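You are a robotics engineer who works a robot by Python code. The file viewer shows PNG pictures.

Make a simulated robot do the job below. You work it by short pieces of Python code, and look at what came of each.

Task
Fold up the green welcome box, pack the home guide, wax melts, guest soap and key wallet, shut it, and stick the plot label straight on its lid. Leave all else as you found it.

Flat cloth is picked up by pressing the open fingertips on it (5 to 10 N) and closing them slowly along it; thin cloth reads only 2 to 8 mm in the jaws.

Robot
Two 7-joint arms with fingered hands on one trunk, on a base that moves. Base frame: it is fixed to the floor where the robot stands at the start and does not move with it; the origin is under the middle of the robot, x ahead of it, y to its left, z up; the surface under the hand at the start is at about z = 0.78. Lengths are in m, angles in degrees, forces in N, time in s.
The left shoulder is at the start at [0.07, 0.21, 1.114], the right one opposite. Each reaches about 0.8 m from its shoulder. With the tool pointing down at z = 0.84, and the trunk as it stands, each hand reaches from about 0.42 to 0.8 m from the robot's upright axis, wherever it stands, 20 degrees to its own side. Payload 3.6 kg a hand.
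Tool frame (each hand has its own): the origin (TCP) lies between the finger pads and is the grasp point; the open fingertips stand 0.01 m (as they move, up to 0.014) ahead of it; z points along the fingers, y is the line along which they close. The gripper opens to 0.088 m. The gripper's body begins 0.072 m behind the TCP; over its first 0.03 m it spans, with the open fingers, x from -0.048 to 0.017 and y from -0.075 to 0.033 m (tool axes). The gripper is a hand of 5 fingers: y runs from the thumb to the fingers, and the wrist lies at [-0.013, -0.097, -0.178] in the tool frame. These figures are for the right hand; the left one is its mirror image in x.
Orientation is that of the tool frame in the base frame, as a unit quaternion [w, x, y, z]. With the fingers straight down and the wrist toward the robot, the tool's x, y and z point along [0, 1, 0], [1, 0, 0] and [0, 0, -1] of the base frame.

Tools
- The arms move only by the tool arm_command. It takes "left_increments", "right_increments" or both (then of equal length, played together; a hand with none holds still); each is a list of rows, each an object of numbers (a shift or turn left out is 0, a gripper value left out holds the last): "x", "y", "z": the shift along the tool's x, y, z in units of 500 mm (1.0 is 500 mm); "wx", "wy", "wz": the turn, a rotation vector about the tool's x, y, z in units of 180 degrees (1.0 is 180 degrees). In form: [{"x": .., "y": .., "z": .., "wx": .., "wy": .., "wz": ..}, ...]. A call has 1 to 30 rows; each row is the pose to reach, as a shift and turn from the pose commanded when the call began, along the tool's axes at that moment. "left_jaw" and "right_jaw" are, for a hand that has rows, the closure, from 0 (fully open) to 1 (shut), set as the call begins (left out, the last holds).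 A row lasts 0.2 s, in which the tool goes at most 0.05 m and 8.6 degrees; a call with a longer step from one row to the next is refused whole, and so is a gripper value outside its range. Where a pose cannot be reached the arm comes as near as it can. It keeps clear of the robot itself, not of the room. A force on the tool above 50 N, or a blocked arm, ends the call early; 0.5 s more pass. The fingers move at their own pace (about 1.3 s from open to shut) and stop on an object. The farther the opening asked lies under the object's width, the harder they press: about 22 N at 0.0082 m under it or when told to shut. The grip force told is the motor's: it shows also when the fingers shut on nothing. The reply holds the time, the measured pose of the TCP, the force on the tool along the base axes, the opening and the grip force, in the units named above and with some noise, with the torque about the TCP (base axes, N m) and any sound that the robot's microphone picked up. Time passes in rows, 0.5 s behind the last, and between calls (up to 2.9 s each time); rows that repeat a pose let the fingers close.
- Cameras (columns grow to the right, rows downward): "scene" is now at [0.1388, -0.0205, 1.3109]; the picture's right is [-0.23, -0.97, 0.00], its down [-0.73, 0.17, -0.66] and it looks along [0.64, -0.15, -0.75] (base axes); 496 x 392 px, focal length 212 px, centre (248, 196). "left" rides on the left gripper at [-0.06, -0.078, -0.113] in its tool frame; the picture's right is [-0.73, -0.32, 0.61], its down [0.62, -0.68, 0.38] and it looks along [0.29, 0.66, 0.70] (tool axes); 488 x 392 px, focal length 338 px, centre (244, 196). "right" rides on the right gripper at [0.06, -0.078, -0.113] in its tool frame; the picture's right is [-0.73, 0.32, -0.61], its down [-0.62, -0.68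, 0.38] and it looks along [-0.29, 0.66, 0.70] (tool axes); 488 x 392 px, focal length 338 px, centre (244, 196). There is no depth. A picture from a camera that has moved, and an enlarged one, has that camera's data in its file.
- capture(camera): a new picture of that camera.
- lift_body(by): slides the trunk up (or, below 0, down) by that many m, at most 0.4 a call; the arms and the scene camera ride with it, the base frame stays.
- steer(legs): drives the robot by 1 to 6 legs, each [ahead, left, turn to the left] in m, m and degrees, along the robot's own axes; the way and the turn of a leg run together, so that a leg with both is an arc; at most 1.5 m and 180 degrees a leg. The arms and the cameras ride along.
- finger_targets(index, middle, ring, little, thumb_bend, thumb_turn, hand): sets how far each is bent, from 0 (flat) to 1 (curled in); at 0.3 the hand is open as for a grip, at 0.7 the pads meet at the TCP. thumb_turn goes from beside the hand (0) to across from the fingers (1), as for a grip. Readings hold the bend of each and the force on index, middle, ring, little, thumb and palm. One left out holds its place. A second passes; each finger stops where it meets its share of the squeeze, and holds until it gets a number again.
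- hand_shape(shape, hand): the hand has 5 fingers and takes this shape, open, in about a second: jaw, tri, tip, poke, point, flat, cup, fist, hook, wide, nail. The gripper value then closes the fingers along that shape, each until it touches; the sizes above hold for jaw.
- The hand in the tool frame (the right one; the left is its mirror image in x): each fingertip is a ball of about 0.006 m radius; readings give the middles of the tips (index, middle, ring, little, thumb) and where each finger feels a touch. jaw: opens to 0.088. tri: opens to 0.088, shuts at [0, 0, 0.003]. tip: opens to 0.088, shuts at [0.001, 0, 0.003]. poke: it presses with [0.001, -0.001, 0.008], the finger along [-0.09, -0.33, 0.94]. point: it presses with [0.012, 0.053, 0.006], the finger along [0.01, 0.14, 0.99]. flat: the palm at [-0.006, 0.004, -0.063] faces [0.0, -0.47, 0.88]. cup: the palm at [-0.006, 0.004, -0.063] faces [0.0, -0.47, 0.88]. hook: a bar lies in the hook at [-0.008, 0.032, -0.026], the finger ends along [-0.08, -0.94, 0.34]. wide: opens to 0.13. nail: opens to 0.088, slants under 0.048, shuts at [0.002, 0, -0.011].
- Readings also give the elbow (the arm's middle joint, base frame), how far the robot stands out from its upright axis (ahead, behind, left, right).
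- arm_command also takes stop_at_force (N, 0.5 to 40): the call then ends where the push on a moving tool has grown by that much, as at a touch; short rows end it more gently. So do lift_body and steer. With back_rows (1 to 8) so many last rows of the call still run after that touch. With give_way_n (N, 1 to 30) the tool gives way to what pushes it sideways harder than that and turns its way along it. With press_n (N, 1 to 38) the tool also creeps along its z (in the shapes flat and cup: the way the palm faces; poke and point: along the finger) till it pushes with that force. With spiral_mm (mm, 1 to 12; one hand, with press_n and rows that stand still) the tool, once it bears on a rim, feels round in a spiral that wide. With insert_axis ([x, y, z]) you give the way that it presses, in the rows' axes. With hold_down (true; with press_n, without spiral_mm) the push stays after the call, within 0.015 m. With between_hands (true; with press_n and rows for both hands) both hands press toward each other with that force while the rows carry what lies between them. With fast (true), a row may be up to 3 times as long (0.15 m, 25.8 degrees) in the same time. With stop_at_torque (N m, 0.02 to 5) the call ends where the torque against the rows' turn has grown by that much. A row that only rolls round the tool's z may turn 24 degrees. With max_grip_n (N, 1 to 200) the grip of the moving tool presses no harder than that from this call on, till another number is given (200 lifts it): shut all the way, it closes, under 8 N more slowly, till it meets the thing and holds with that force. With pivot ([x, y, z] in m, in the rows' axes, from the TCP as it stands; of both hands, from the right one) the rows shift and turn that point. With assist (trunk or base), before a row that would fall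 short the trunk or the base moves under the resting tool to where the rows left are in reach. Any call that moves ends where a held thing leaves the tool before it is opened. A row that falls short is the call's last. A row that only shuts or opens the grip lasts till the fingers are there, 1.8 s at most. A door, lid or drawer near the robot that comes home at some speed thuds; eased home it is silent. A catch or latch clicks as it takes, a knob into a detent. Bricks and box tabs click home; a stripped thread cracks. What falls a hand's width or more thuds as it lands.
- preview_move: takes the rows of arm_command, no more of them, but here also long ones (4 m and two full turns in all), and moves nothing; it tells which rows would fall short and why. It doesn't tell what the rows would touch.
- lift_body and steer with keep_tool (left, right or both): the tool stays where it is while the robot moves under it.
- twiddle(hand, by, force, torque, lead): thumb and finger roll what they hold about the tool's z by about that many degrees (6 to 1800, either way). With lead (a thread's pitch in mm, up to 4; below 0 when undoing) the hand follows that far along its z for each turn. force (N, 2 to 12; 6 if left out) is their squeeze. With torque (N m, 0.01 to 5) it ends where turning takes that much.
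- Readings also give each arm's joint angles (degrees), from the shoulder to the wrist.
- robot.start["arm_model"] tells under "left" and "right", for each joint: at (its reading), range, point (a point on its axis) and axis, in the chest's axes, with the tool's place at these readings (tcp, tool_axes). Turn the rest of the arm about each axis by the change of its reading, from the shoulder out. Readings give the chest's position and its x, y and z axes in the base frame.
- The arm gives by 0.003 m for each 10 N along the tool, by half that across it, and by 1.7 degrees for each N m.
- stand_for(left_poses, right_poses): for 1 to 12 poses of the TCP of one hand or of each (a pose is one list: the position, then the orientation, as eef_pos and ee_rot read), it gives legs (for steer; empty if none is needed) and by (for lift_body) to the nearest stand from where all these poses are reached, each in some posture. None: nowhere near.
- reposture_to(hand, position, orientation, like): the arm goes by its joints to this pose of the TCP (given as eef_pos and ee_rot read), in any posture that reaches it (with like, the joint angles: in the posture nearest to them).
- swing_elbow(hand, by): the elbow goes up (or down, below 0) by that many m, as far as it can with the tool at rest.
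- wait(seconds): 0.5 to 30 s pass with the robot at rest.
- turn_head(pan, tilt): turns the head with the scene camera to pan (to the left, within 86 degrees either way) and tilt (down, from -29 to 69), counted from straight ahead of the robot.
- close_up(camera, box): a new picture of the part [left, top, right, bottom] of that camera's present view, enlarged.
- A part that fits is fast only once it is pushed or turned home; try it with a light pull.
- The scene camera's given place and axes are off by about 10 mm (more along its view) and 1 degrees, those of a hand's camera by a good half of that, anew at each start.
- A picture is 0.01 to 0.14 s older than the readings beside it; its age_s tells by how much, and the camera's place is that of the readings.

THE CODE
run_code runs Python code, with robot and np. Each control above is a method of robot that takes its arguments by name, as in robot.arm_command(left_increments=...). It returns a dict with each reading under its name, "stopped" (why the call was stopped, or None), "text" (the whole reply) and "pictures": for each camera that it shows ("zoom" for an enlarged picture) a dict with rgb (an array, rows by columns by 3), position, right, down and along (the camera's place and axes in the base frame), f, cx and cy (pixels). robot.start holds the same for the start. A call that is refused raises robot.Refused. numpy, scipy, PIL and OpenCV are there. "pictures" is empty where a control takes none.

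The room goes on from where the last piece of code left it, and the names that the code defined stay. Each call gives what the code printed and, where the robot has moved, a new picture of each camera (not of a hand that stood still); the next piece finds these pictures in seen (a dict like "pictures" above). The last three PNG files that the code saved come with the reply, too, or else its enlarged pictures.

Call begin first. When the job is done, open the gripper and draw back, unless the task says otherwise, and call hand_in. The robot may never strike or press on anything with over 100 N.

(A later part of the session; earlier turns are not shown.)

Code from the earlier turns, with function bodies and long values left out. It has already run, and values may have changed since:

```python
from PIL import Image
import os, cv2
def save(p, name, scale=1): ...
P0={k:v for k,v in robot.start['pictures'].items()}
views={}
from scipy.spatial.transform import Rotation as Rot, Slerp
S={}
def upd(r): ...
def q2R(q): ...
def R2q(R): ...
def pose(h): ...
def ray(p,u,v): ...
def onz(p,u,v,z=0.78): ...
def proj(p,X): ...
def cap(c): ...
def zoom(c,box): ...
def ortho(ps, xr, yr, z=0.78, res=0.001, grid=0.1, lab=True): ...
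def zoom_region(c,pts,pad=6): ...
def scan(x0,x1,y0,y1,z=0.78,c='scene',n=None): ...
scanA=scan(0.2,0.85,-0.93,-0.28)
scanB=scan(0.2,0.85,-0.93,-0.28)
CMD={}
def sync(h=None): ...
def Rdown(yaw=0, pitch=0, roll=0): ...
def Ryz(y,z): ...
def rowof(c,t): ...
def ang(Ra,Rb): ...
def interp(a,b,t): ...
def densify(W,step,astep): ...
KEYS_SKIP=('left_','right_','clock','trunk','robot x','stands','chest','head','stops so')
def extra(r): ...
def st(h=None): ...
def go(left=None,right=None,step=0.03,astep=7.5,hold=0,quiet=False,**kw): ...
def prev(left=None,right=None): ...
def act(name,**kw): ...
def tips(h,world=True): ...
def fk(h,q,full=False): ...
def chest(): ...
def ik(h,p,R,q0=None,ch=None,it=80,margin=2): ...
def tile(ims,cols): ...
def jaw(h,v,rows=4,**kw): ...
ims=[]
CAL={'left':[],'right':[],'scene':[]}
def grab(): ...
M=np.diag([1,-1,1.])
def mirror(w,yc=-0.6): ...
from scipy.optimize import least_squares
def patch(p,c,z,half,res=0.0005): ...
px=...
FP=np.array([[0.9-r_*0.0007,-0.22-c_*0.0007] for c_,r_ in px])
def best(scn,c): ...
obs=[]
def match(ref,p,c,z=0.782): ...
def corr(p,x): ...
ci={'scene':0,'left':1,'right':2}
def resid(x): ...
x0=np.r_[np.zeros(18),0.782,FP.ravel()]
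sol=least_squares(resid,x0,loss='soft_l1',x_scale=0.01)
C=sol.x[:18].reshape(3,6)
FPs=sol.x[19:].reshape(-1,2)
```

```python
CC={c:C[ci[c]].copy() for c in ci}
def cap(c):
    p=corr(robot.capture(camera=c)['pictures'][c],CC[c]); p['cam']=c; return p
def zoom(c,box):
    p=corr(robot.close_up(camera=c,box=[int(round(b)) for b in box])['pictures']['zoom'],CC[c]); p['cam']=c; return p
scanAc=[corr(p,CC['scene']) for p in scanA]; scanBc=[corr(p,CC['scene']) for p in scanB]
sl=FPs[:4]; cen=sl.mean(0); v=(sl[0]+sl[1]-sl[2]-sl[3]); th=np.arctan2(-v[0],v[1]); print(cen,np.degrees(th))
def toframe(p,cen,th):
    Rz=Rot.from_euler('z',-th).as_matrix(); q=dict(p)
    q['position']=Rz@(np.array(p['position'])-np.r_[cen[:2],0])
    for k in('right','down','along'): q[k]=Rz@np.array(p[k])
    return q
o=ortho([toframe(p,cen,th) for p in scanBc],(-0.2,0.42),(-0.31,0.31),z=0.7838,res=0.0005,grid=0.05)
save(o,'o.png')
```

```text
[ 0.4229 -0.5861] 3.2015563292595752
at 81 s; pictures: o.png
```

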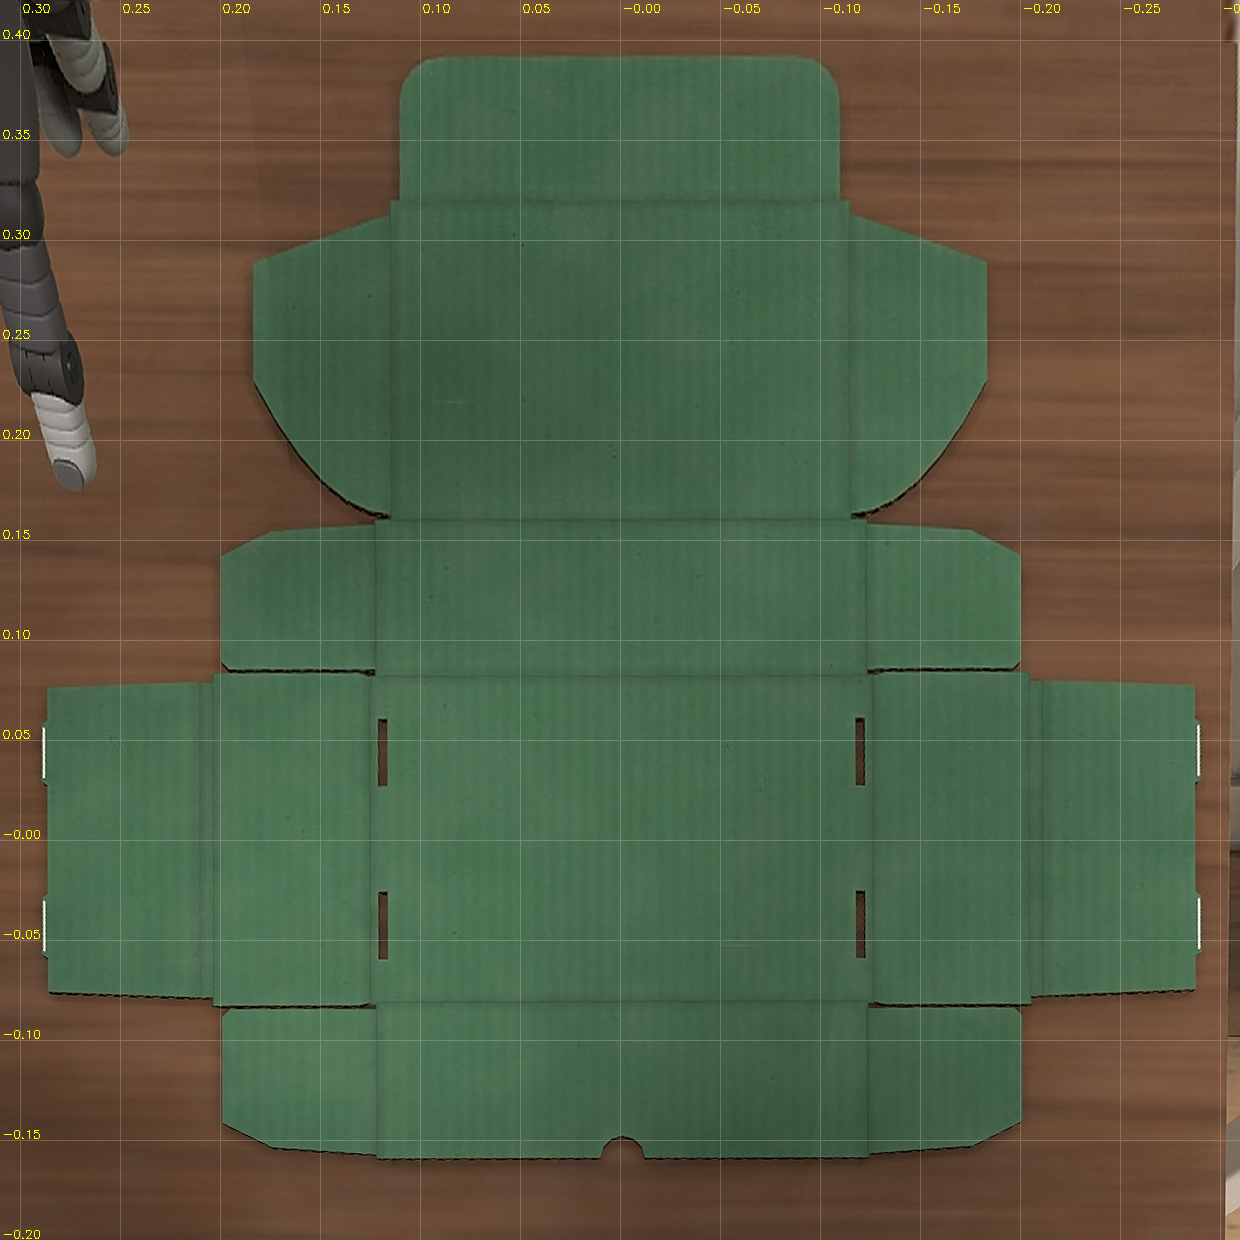

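```python
go(right=((0.40,-0.82,1.0),Rdown(40,10)),left=((0.40,-0.38,1.0),Rdown(-40,10)),step=0.045)
for i,(pan,tilt) in enumerate([(86,50),(-86,55)]):
    act('turn_head',pan=pan,tilt=tilt)
    p=cap('scene'); views[('c',pan,tilt)]=p
    save(p,f'v{i}.png',2)
act('turn_head',pan=0,tilt=48)
```

```text
> left joints allow a turn about the tool's z of: [80.0, -140.0] | right joints allow a turn about the tool's z of: [0.0, -90.0]
left: p=[ 0.3969 -0.3799  0.9999] dcmd=[-3.1  0.1 -0.1]mm/0.5deg F=[0.1, 0.1, -0.7] ff=[0.1, 0.1, 0.1, 0.0, 0.0, 0.0] gap=0.0 q=[111.0, 71.3, -103.2, 116.6, 94.1, -46.5, 6.2]
right: p=[ 0.3982 -0.8191  1.0021] dcmd=[-1.8  0.9  2.1]mm/0.0deg F=[-0.1, -0.1, 1.1] ff=[0.0, 0.1, 0.0, 0.0, 0.0, 0.0] gap=0.0807 q=[-31.2, 119.5, 29.4, 116.9, 111.1, -27.3, -0.9]
at 90 s; pictures: scene, right, left, v0.png, v1.png
```

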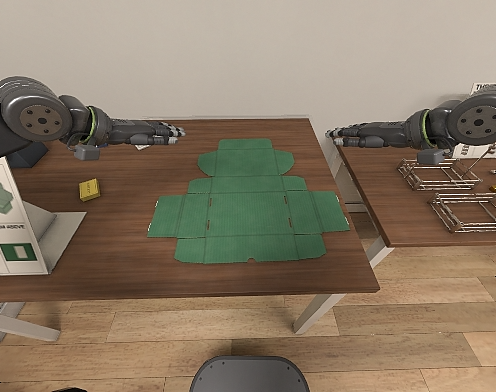

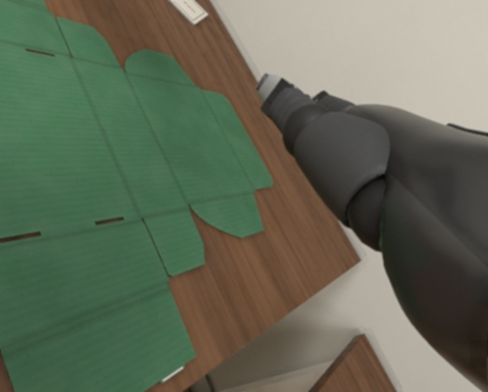

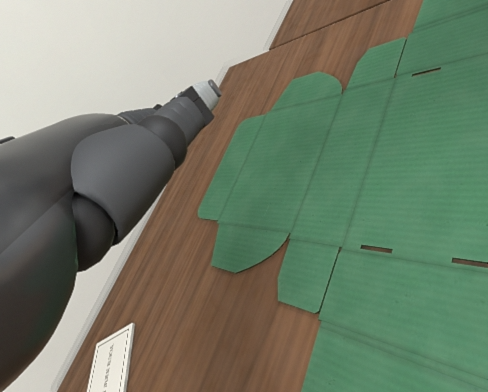

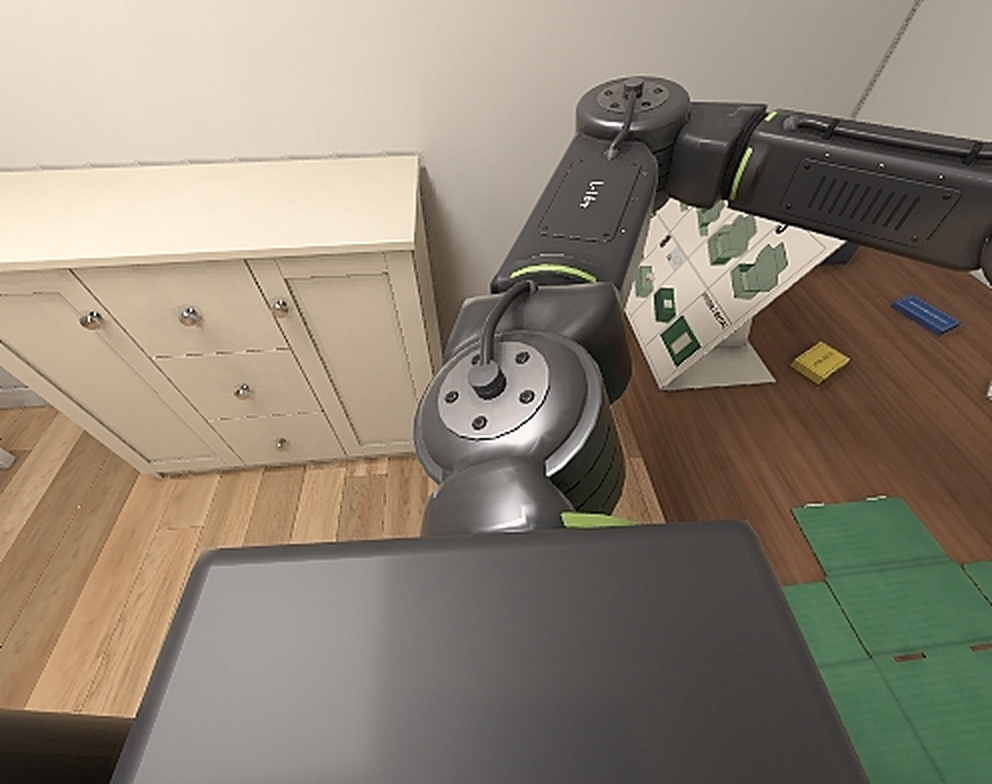

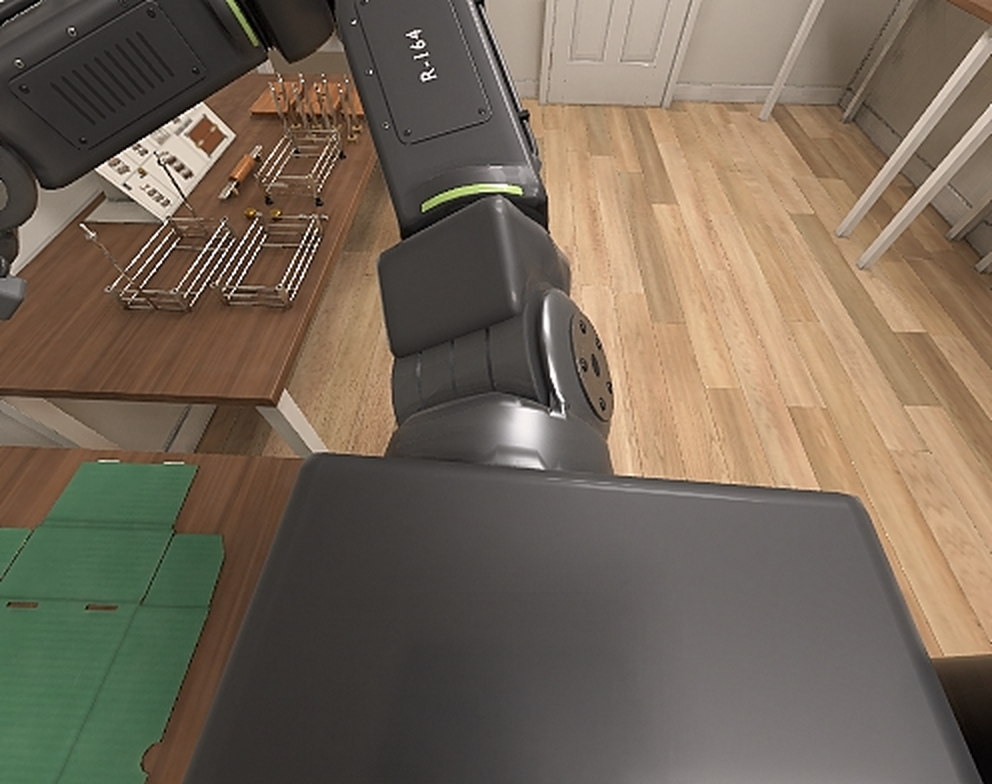

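```python
ql=S['left_joint angles']; print(fk('left',ql)[0],fk('right',ql)[0])
act('steer',legs=[[-0.07,0,0]])
go(right=((0.36,-0.80,1.08),Rdown(40,10)),left=((0.36,-0.40,1.05),Rdown(-40,10)),step=0.045)
p,R=pose('right')
q,e,pts=ik('right',p,R,q0=[100,62,-88,115,94,-60,6]); print(q,e,pts[3])
try:
    act('reposture_to',hand='right',position=list(map(float,p)),orientation=R2q(R),like=list(map(float,q)))
except robot.Refused as ex: print(ex)
st(); print(S['right_elbow'],S['left_elbow'],S['robot x, y, heading'])
```

```text
[ 0.502   0.218  -0.0987] [ 0.5019 -0.2174 -0.0986]
  > left joints allow a turn about the tool's z of: [70.0, -120.0] | right joints allow a turn about the tool's z of: [90.0, -70.0]
left: p=[ 0.3601 -0.4022  1.0498] dcmd=[ 0.1 -2.2 -0.2]mm/0.2deg F=[-0.5, 0.2, 0.0] ff=[0.0, 0.0, 0.1, 0.0, 0.0, 0.1] gap=0.0 q=[112.9, 62.9, -98.8, 107.7, 99.0, -51.0, 6.0]
right: p=[ 0.3625 -0.8031  1.0786] dcmd=[ 2.5 -3.1 -1.4]mm/0.1deg F=[0.7, 0.9, 0.4] ff=[0.0, 0.0, 0.0, 0.1, 0.0, 0.0] gap=0.0807 q=[-32.9, 126.0, 40.7, 105.5, 123.5, -37.0, -6.0]
[104.4561  62.316  -83.3981 104.1218  98.1651 -60.1614   4.6818] 1.5887830641542272e-06 [ 0.056  -1.0668  1.1461]
left: p=[ 0.3596 -0.4019  1.0501] dcmd=[0. 0. 0.]mm/0.0deg F=[1.1, 1.1, -0.2] ff=[0.1, 0.0, 0.0, 0.0, 0.0, 0.0] gap=0.0 q=[115.1, 62.7, -101.1, 107.6, 100.0, -50.4, 5.7]
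right: p=[ 0.363  -0.8039  1.0784] dcmd=[0. 0. 0.]mm/0.0deg F=[0.0, -0.1, -0.2] ff=[0.1, 0.0, 0.1, 0.0, 0.0, 0.0] gap=0.0807 q=[105.0, 62.6, -83.5, 104.6, 98.4, -60.3, 4.9]
[0.0519, -1.0671, 1.1451] [0.0431, -0.1257, 1.1624] [-0.1792, -0.5995, 0.4]
at 97 s; pictures: scene, right, left
```

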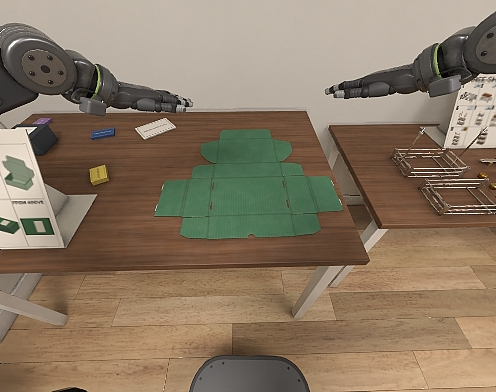

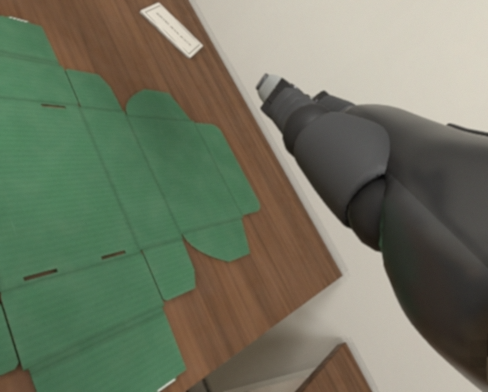

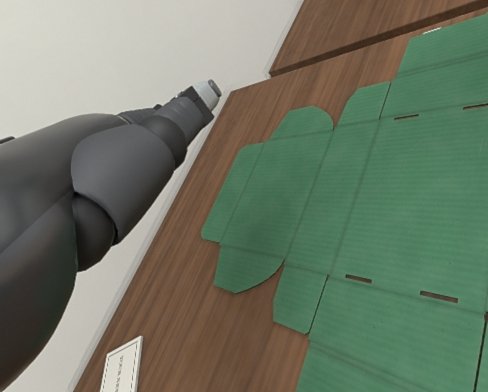

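```python
lib2=r'''
def mir(P): return [(u,-v) for u,v in P]
a_=0.0813
ear=[(a_+.003,.123),(a_+.003,.196),(a_+.007,.2),(a_+.060,.2),(a_+.072,.175),(a_+.076,.123)]
neg=lambda P:[(-u,v) for u,v in P]
dust=[(.161,.1147),(.165,.132),(.178,.149),(.2,.167),(.229,.1835),(.288,.1835),(.311,.1147)]
outer=[(-.083,.1257),(-.083,.2042),(.083,.2042),(.083,.1257)]
strip=[(-.079,.2042),(-.079,.2107),(.079,.2107),(.079,.2042)]
inner=[(-.079,.2107),(-.0765,.2867),(-.059,.2867),(-.057,.2895),(-.029,.2895),(-.027,.2867),(.027,.2867),(.029,.2895),(.057,.2895),(.059,.2867),(.0765,.2867),(.079,.2107)]
PAN={ # name: parent, hinge point, outward dir, polygon
'base':(None,None,None,[(-a_,-.1257),(-a_,.1257),(a_,.1257),(a_,-.1257)]),
'F':('base',(-a_,0),(-1,0),[(-a_,-.123),(-.1593,-.123),(-.1593,-.011),(-.149,0),(-.1593,.011),(-.1593,.123),(-a_,.123)]),
'B':('base',(a_,0),(1,0),[(a_,-.123),(.1595,-.123),(.1595,.123),(a_,.123)]),
'eFL':('F',(0,.123),(0,1),neg(ear)),'eFR':('F',(0,-.123),(0,-1),mir(neg(ear))),
'eBL':('B',(0,.123),(0,1),ear),'eBR':('B',(0,-.123),(0,-1),mir(ear)),
'L1':('base',(0,.1257),(0,1),outer),'L2':('L1',(0,.2042),(0,1),strip),'L3':('L2',(0,.2107),(0,1),inner),
'R1':('base',(0,-.1257),(0,-1),mir(outer)),'R2':('R1',(0,-.2042),(0,-1),mir(strip)),'R3':('R2',(0,-.2107),(0,-1),mir(inner)),
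'lid':('B',(.1595,0),(1,0),[(.1595,-.1147),(.319,-.1147),(.319,.1147),(.1595,.1147)]),
'T':('lid',(.319,0),(1,0),[(.319,-.11),(.371,-.11),(.385,-.104),(.391,-.09),(.391,.09),(.385,.104),(.371,.11),(.319,.11)]),
'dL':('lid',(0,.1147),(0,1),dust),'dR':('lid',(0,-.1147),(0,-1),mir(dust))}
SLOTS=[[(su*.026,sv*.117),(su*.06,sv*.117),(su*.06,sv*.1215),(su*.026,sv*.1215)] for su in(1,-1) for sv in(1,-1)]
def Tf(name,bx=None):
    bx=BX if bx is None else bx
    par,hp,od,_=PAN[name]
    if par is None:
        return Rot.from_euler('z',bx['th'],degrees=True).as_matrix()@Rot.from_euler('xy',[bx.get('rx',0),bx.get('ry',0)],degrees=True).as_matrix(), np.array([bx['x'],bx['y'],bx['z']])
    R,t=Tf(par,bx); ax=np.cross([od[0],od[1],0],[0,0,1.]); Ri=Rot.from_rotvec(ax*np.radians(bx.get(name,0))).as_matrix(); h=np.array([hp[0],hp[1],0])
    return R@Ri, R@(h-Ri@h)+t
def PW(name,u,v,w=0,bx=None,**ov):
    b=dict(BX if bx is None else bx); b.update(ov); R,t=Tf(name,b); return R@np.array([u,v,w])+t
def B(u,v,w=0): return PW('base',u,v,w)
def RB(yaw=0,pitch=0,roll=0): return Rot.from_euler('z',BX['th'],degrees=True).as_matrix()@Rdown0(yaw,pitch,roll)
def Rdown0(yaw,pitch,roll): return Rdown(yaw,pitch,roll)
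def toB(p):
    R,t=Tf('base'); return (np.array(p)-t)@R
def overlay(p,bx=None,scale=2,names=None,col=(255,255,0)):
    im=np.array(Image.fromarray(p['rgb']).resize((int(p['rgb'].shape[1]*scale),int(p['rgb'].shape[0]*scale)),Image.LANCZOS)); ov=im.copy()
    for n in (names or PAN):
        R,t=Tf(n,bx)
        for poly in [PAN[n][3]]+(SLOTS if n=='base' else []):
            X=np.c_[np.array(poly),np.zeros(len(poly))]@R.T+t
            if ((X-p['position'])@p['along']).min()<0.01: continue
            cv2.polylines(ov,[np.round((proj(p,X)*scale-0.5)*16).astype(np.int32)],True,col,1,cv2.LINE_AA,4)
    return cv2.addWeighted(im,0.45,ov,0.55,0)
def at(h,R,pt,tip):
    # TCP pose such that the tool-frame point tip lies at world pt
    return (np.array(pt)-R@np.array(tip),R)
def zbox(pts,pad=8,c='scene'): return zoom_region(c,pts,pad)
def look(name='s.png',ur=(-.17,.2),vr=(-.22,.22),wr=(0,.12),ov=True,scale=2):
    p=zbox([B(u,v,w) for u in ur for v in vr for w in wr],4)
    save(overlay(p,scale=scale) if ov else p,name,1 if ov else scale); return p
'''
open('lib2.py','w').write(lib2); exec(lib2)
BX=dict(x=0.4236,y=-0.5866,z=0.7835,th=3.2)
act('hand_shape',shape='jaw',hand='left'); jaw('left',1.0,rows=1,max_grip_n=5)
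print(S['left_fingertips'])
RL=RB(-70,0)
go(left=[(B(0.01,0.06,0.10),RL),(B(0.01,0.06,0.025),RL)],step=0.04)
go(left=(B(0.01,0.06,-0.005),RL),step=0.003,stop_at_force=3)
print(tips('left'))
p=look(ur=(-.17,.39),vr=(-.3,.3),wr=(0,))
```

```text
> left joints allow a turn about the tool's z of: [70.0, -120.0]
[[-0.0046, 0.0025, 0.0042], [0.009, 0.0015, 0.003], [0.023, 0.0025, 0.0005], [0.0366, 0.0046, -0.0106], [-0.0003, -0.0062, 0.004]]
  > left joints allow a turn about the tool's z of: [40.0, -20.0]
left: p=[ 0.4311 -0.5226  0.8092] dcmd=[0.8649 3.5353 0.7   ]mm/0.4deg F=[-0.1, 0.2, 0.6] ff=[0.1, 0.1, 0.1, 0.0, 0.0, 0.1] gap=0.0 q=[82.0, 28.9, -98.2, 69.6, 109.1, -44.2, -37.2]
  > left joints allow a turn about the tool's z of: [40.0, -10.0] | stopped in row 8 (left hand): the force on the tool changed by as much as was asked; the commanded pose now lies on the row's line, as far along as the tool got
left: p=[ 0.4301 -0.5249  0.7932] dcmd=[0. 0. 0.]mm/0.0deg F=[-0.2, 0.0, 0.2] ff=[0.1, 0.1, 0.0, 0.0, 0.0, 0.0] gap=0.0 q=[81.3, 28.1, -99.9, 68.3, 110.5, -42.4, -38.7]
[[ 0.4251 -0.5306  0.7902]
 [ 0.4386 -0.5212  0.7901]
 [ 0.4523 -0.5182  0.7928]
 [ 0.4643 -0.5147  0.8027]
 [ 0.4274 -0.5217  0.7912]]
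at 107 s; pictures: scene, left, s.png
```

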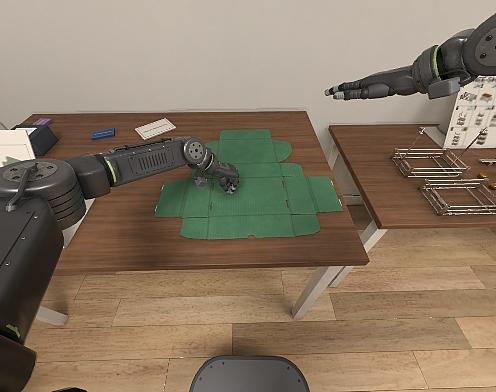

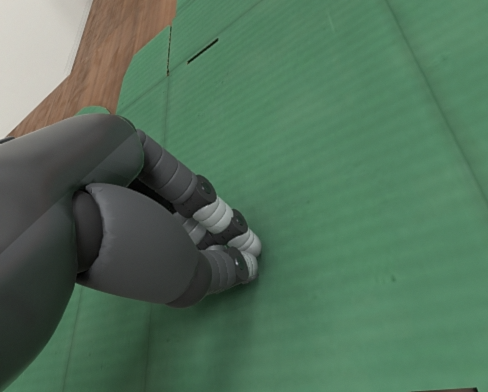

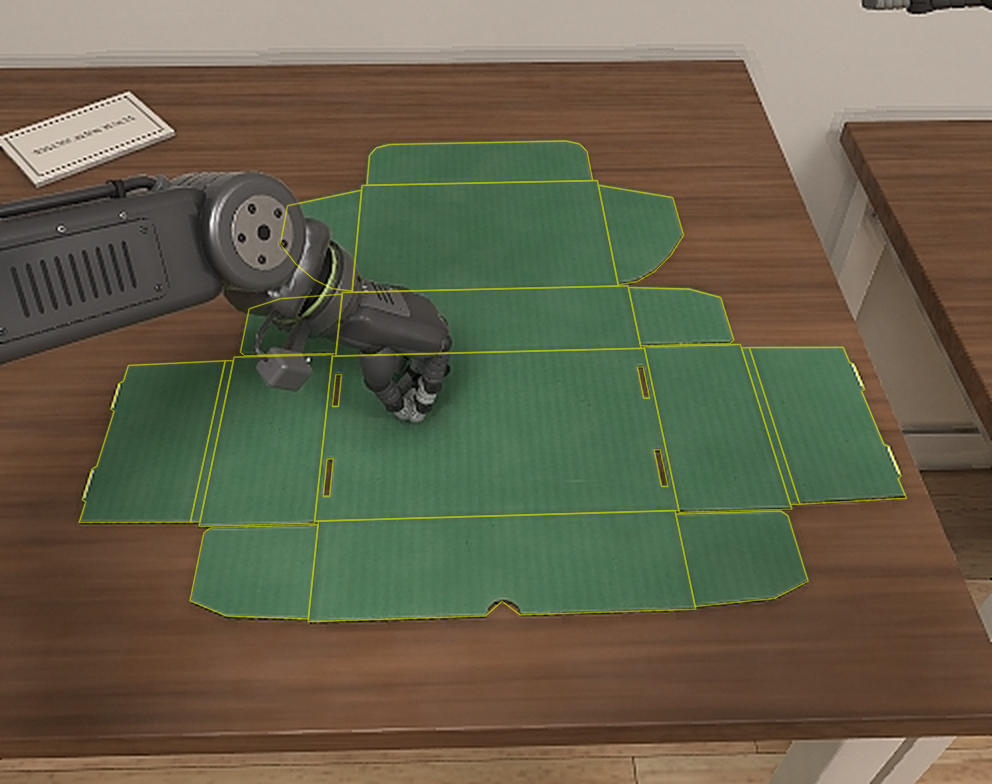

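```python
CARD=np.array([[0.215,-0.10,0.785],[0.205,0.325,0.785],[0.355,0.33,1.05],[0.37,-0.095,1.05]])
def card_clear(h):
    c,Cc=chest(); pts=fk(h,S[h+'_joint angles'],True)[2]@Cc.T+c
    segs=np.concatenate([np.linspace(pts[i],pts[j],12) for i,j in((1,3),(3,5))]+[np.linspace(pts[5],pose(h)[0],8)])
    g=np.array([CARD[0]*(1-a)*(1-b)+CARD[1]*a*(1-b)+CARD[2]*a*b+CARD[3]*(1-a)*b for a in np.linspace(0,1,15) for b in np.linspace(0,1,12)])
    return np.linalg.norm(segs[:,None]-g[None],axis=-1).min()
def extra(r): return [l for l in r['text'].split('\n') if not l.startswith(KEYS_SKIP) and 'joints allow a turn' not in l]
def holddown(h,n=6,rows=5,**kw):
    r=upd(robot.arm_command(**{h+'_increments':[{}]*rows},press_n=n,hold_down=True,**kw)); print('  >',extra(r)); sync(h); st(h); return r
holddown('left',6)
print(card_clear('left'),S['left_elbow'])
act('hand_shape',shape='nail',hand='right'); jaw('right',0.5,rows=1)
tr=tips('right',False); print(tr)
RR=RB(0,8)
go(right=[at('right',RR,B(-0.175,-0.07,0.12),tr[4]),at('right',RR,B(-0.175,-0.07,0.025),tr[4])],step=0.04)
go(right=at('right',RR,B(-0.175,-0.07,-0.002),tr[4]),step=0.003,stop_at_force=2)
print([toB(t) for t in tips('right')[[0,4]]])
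p=cap('right'); uv=proj(p,tips('right')[4])[0]; save(zoom('right',[uv[0]-60,uv[1]-60,uv[0]+60,min(392,uv[1]+40)]),'z.png',2)
```

```text
> []
left: p=[ 0.4301 -0.5247  0.7929] dcmd=[0. 0. 0.]mm/0.0deg F=[-0.1, 0.0, 5.6] ff=[0.0, 0.0, 0.0, 0.0, 7.6, 0.0] gap=0.0 q=[81.1, 27.9, -99.6, 67.9, 110.6, -42.5, -39.0]
0.24067308253178785 [0.1736, -0.2707, 1.0521]
[[ 0.0008  0.0276 -0.0093]
 [-0.008  -0.0031 -0.0388]
 [-0.0207 -0.0065 -0.0471]
 [-0.0304 -0.0069 -0.0516]
 [ 0.0013 -0.0282 -0.0111]]
right: p=[ 0.2791 -0.6639  0.8007] dcmd=[-3.1774  2.0125 -0.7327]mm/0.5deg F=[0.6, 0.1, 0.1] ff=[0.0, 0.0, 0.0, 0.1, 0.0, 0.0] gap=0.0423 q=[96.6, 29.0, -124.7, 126.9, 28.0, -75.3, 115.1]
  > stopped in row 9 (right hand): the force on the tool changed by as much as was asked; the commanded pose now lies on the row's line, as far along as the tool got
right: p=[ 0.2798 -0.6664  0.7804] dcmd=[0. 0. 0.]mm/0.0deg F=[0.6, -0.3, 1.0] ff=[0.0, 0.0, 0.0, 0.0, 0.0, 0.0] gap=0.0434 q=[93.3, 28.6, -125.4, 124.5, 24.8, -74.6, 115.5]
[array([-0.122 , -0.0707,  0.01  ]), array([-0.1777, -0.0718,  0.0033])]
at 117 s; pictures: scene, right, z.png
```

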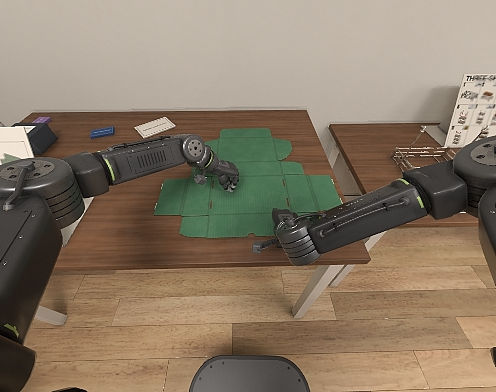

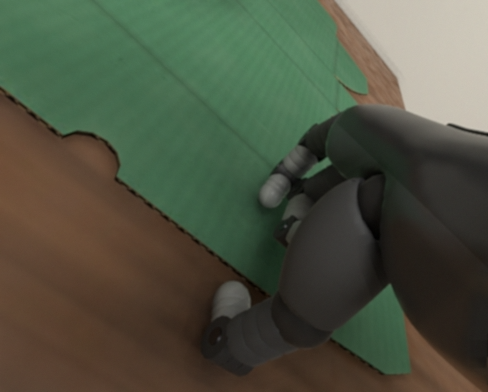

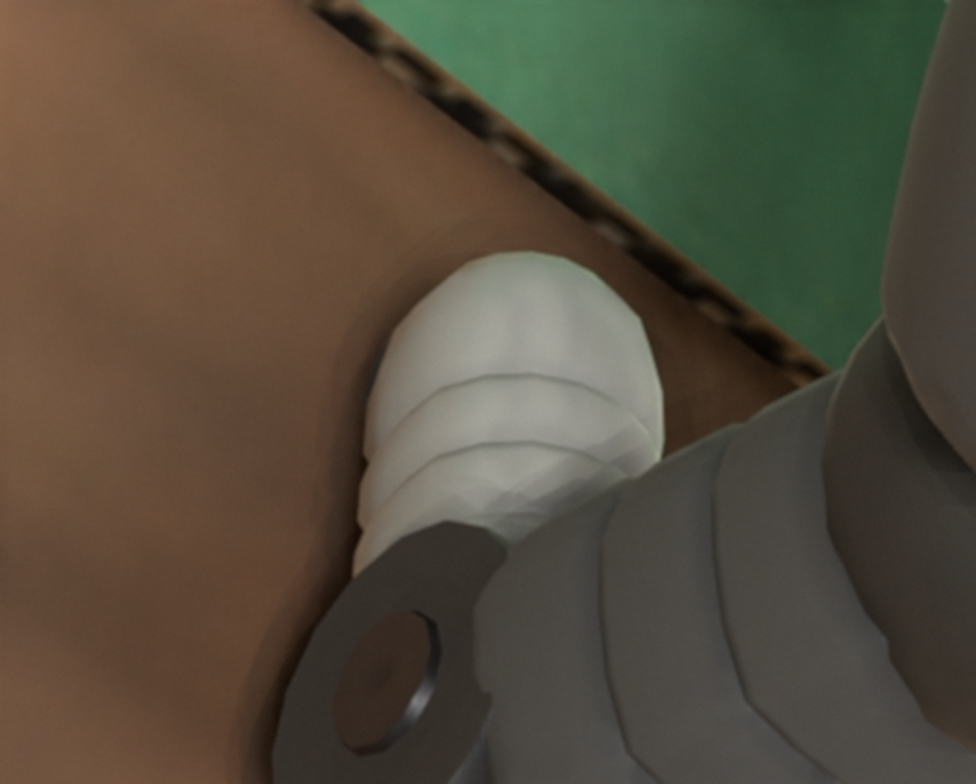

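```python
def dB(du=0,dv=0,dw=0): return Tf('base')[0]@np.array([du,dv,dw])
def rel(h,d,**kw): return go(**{h:(CMD[h][0]+np.array(d),None)},**kw)
def thumbzoom(h,k=4,r=55):
    p=cap(h); uv=proj(p,tips(h)[k])[0]; hh,w=p['rgb'].shape[:2]
    return zoom(h,[max(0,uv[0]-r),max(0,uv[1]-r),min(w,uv[0]+r),min(hh,uv[1]+r*0.6)])
ims=[]
for d in [0.009,0.003,0.003]:
    rel('right',dB(d),step=0.002,hold=3,press_n=2,quiet=True)
    print(toB(tips('right')[4]),S['right_ft_force'],S['right_finger forces'],S['left_ft_force'])
    ims.append(thumbzoom('right'))
save(tile(ims,3),'t.png')
```

```text
[-0.168  -0.0706  0.0029] [-0.5, 0.5, 0.9] [0.0, 0.0, 0.0, 0.0, 1.2, 0.0] [-0.3, -1.6, 6.5]
[-0.1643 -0.0705  0.003 ] [-1.1, 0.3, 4.6] [0.0, 0.1, 0.1, 0.0, 3.9, 0.0] [0.1, -1.2, 5.0]
[-0.1638 -0.0705  0.0043] [-3.6, -1.8, 1.1] [0.1, 0.0, 0.1, 0.1, 4.5, 0.0] [3.2, 0.1, 5.5]
at 121 s; pictures: scene, right, t.png
```

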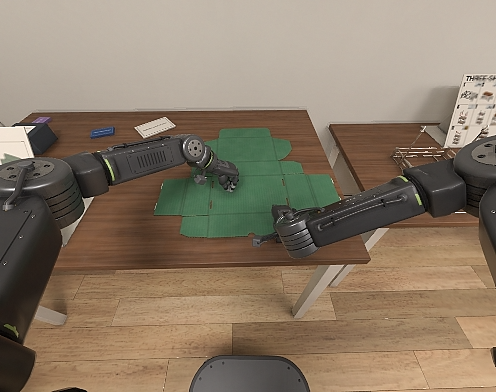

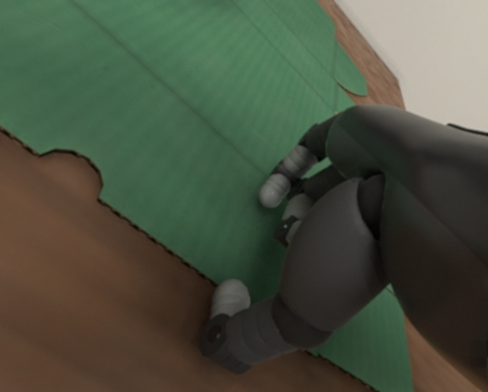

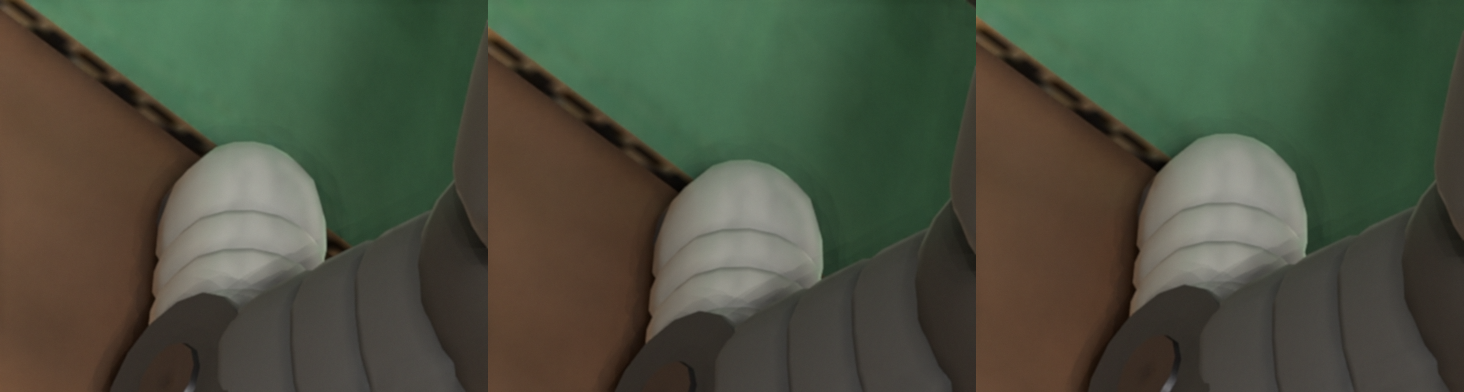

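```python
p0=CMD['right'][0].copy(); ims=[]
for a in [4,9,16]:
    d=dB(0.0815*(1-np.cos(np.radians(a)))+0.0007,0,0.0815*np.sin(np.radians(a)))
    go(right=(p0+d,None),step=0.002,hold=2,quiet=True)
    print(a,toB(tips('right')[4]),S['right_ft_force'],S['right_finger forces'],S['left_ft_force'])
    ims.append(cap('right'))
save(tile(ims,3),'t.png')
```

```text
4 [-0.1599 -0.0706  0.0085] [-2.4, -0.6, -0.1] [0.0, 0.1, 0.1, 0.0, 2.6, 0.1] [2.0, -0.1, 5.9]
9 [-0.1588 -0.0721  0.0152] [0.3, -0.9, -0.2] [0.0, 0.0, 0.1, 0.0, 0.0, 0.0] [2.3, 0.5, 6.0]
16 [-0.1592 -0.0705  0.026 ] [0.0, -0.4, -0.2] [0.1, 0.0, 0.0, 0.0, 0.0, 0.0] [2.3, -0.5, 6.0]
at 125 s; pictures: scene, right, t.png
```

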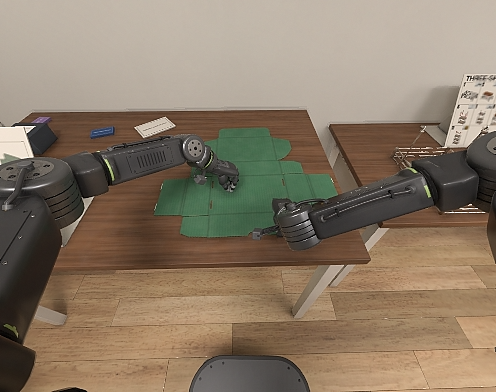

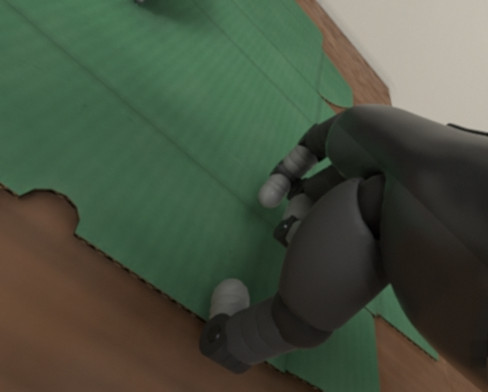

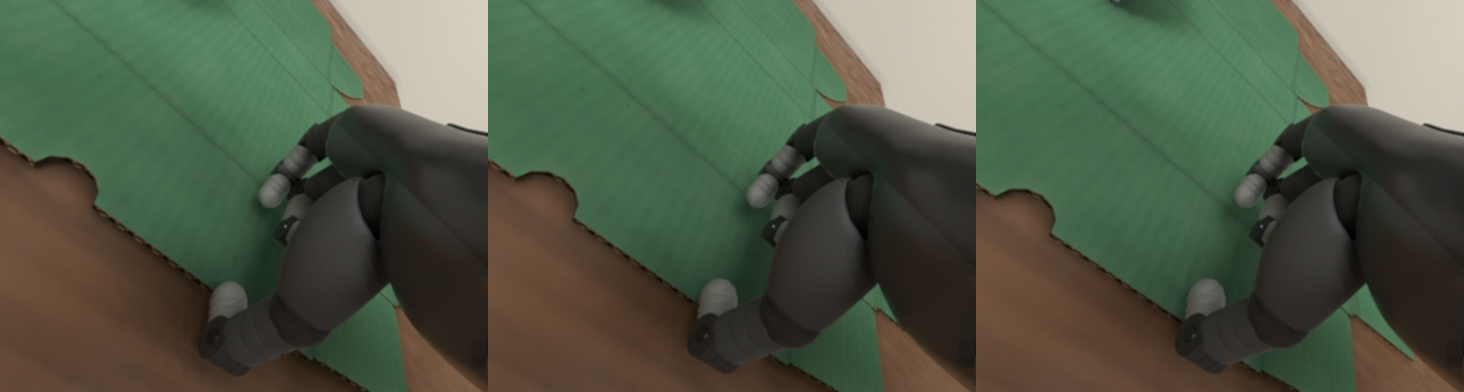

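```python
o=[]
for k,F in [(0,0),(0,3),(2,0)]:
    o.append(overlay(ims[k],dict(BX,F=F),scale=3,names=['F','eFR'])[400:1100,0:900])
save(tile(o,2),'t.png',0.9)
rel('right',dB(0,0,0.04),quiet=True)
act('turn_head',pan=0,tilt=60)
```

```text
at 127 s; pictures: scene, right, t.png
```

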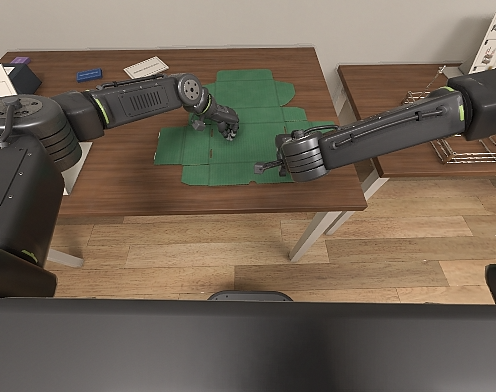

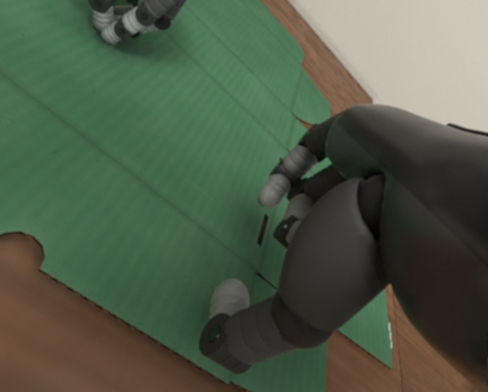

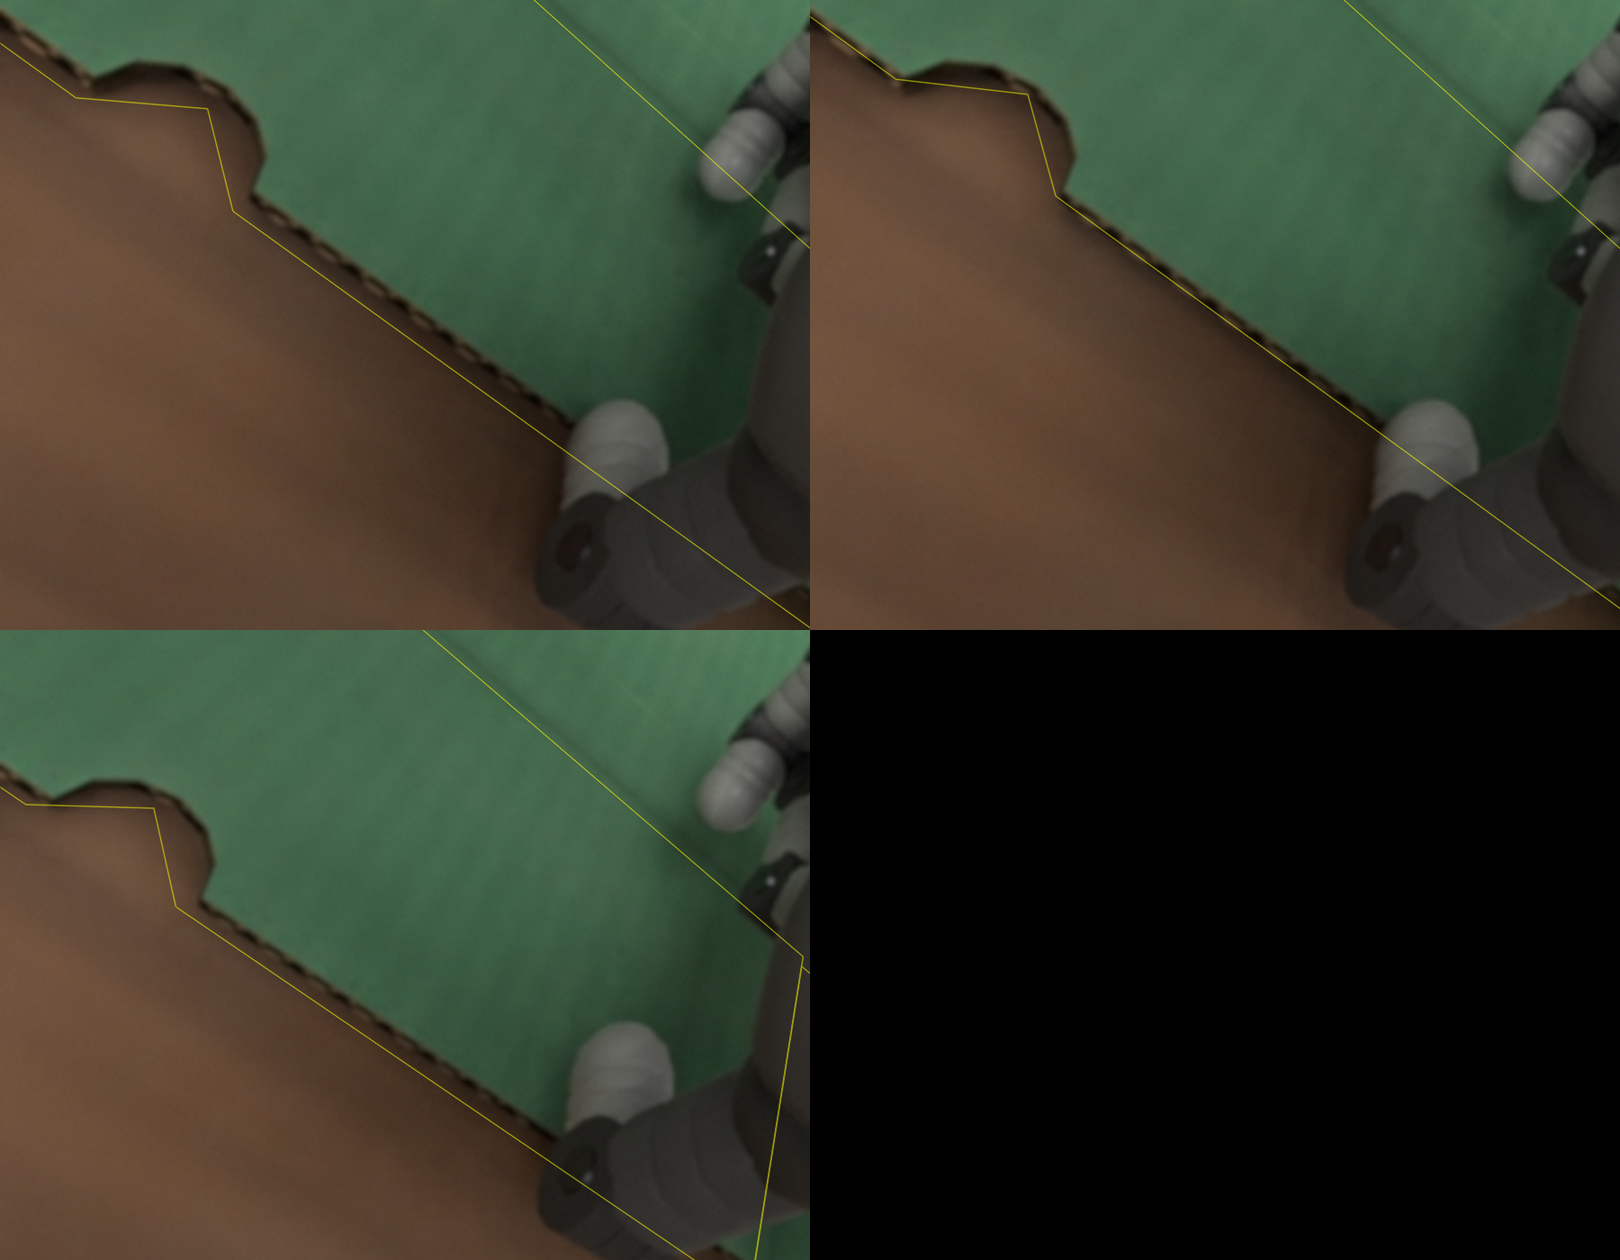

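```python
act('turn_head',pan=0,tilt=20)
go(right=[((0.30,-0.70,0.98),Rdown(30,10)),((0.27,-0.66,1.15),Rdown(80,20))],step=0.045)
p=cap('scene'); print(p['position'])
tgt=np.array([0.25,-0.63,1.17]); d=tgt-p['position']; d/=np.linalg.norm(d)
y=np.array([0,np.cos(0.4),np.sin(0.4)]); y-=d*(y@d); y/=np.linalg.norm(y)
R=np.stack([-d,y,np.cross(-d,y)],1); print(R)
go(right=(tgt,R),step=0.04)
ims=[]
for v in (0.5,0.8):
    jaw('right',v,rows=3)
    pp,R=pose('right'); z=zbox([pp+R@np.array([0,y,z]) for y in(-0.06,0.05) for z in(-0.04,0.005)],0)
    im=np.array(Image.fromarray(z['rgb']).resize((z['rgb'].shape[1]*3,z['rgb'].shape[0]*3),Image.LANCZOS))
    a=proj(z,[pp+R@np.array([0,y,-0.003]) for y in(-0.06,0.06)])*3
    cv2.line(im,tuple(int(i) for i in a[0]),tuple(int(i) for i in a[1]),(255,255,0),1)
    for t in tips('right')[[0,4]]: cv2.circle(im,tuple(int(i) for i in proj(z,t)[0]*3),3,(255,0,0),-1)
    ims.append(im); print(tips('right',False)[[0,4]])
save(ims[0],'a.png'); save(ims[1],'b.png')
```

```text
right: p=[ 0.2737 -0.6638  1.1496] dcmd=[ 3.7 -3.8 -0.4]mm/0.4deg F=[1.1, 0.2, -0.5] ff=[0.1, 0.0, 0.0, 0.1, 0.0, 0.1] gap=0.0433 q=[119.2, 52.3, -92.6, 105.9, 138.2, -52.2, -29.4]
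[-0.0205 -0.5919  1.3473]
[[-0.8306  0.2802 -0.4812]
 [ 0.1169  0.9326  0.3414]
 [ 0.5445  0.2273 -0.8074]]
right: p=[ 0.2538 -0.6327  1.1695] dcmd=[ 3.8 -2.7 -0.5]mm/0.4deg F=[-0.4, 0.5, -0.1] ff=[0.0, 0.0, 0.1, 0.0, 0.0, 0.0] gap=0.0433 q=[111.2, 40.8, -86.6, 89.9, 153.7, -68.7, -15.2]
[[ 0.0008  0.0276 -0.0093]
 [ 0.0002 -0.0282 -0.0122]]
[[ 0.0019  0.0148 -0.0114]
 [ 0.002  -0.0144 -0.0104]]
at 135 s; pictures: scene, right, a.png, b.png
```

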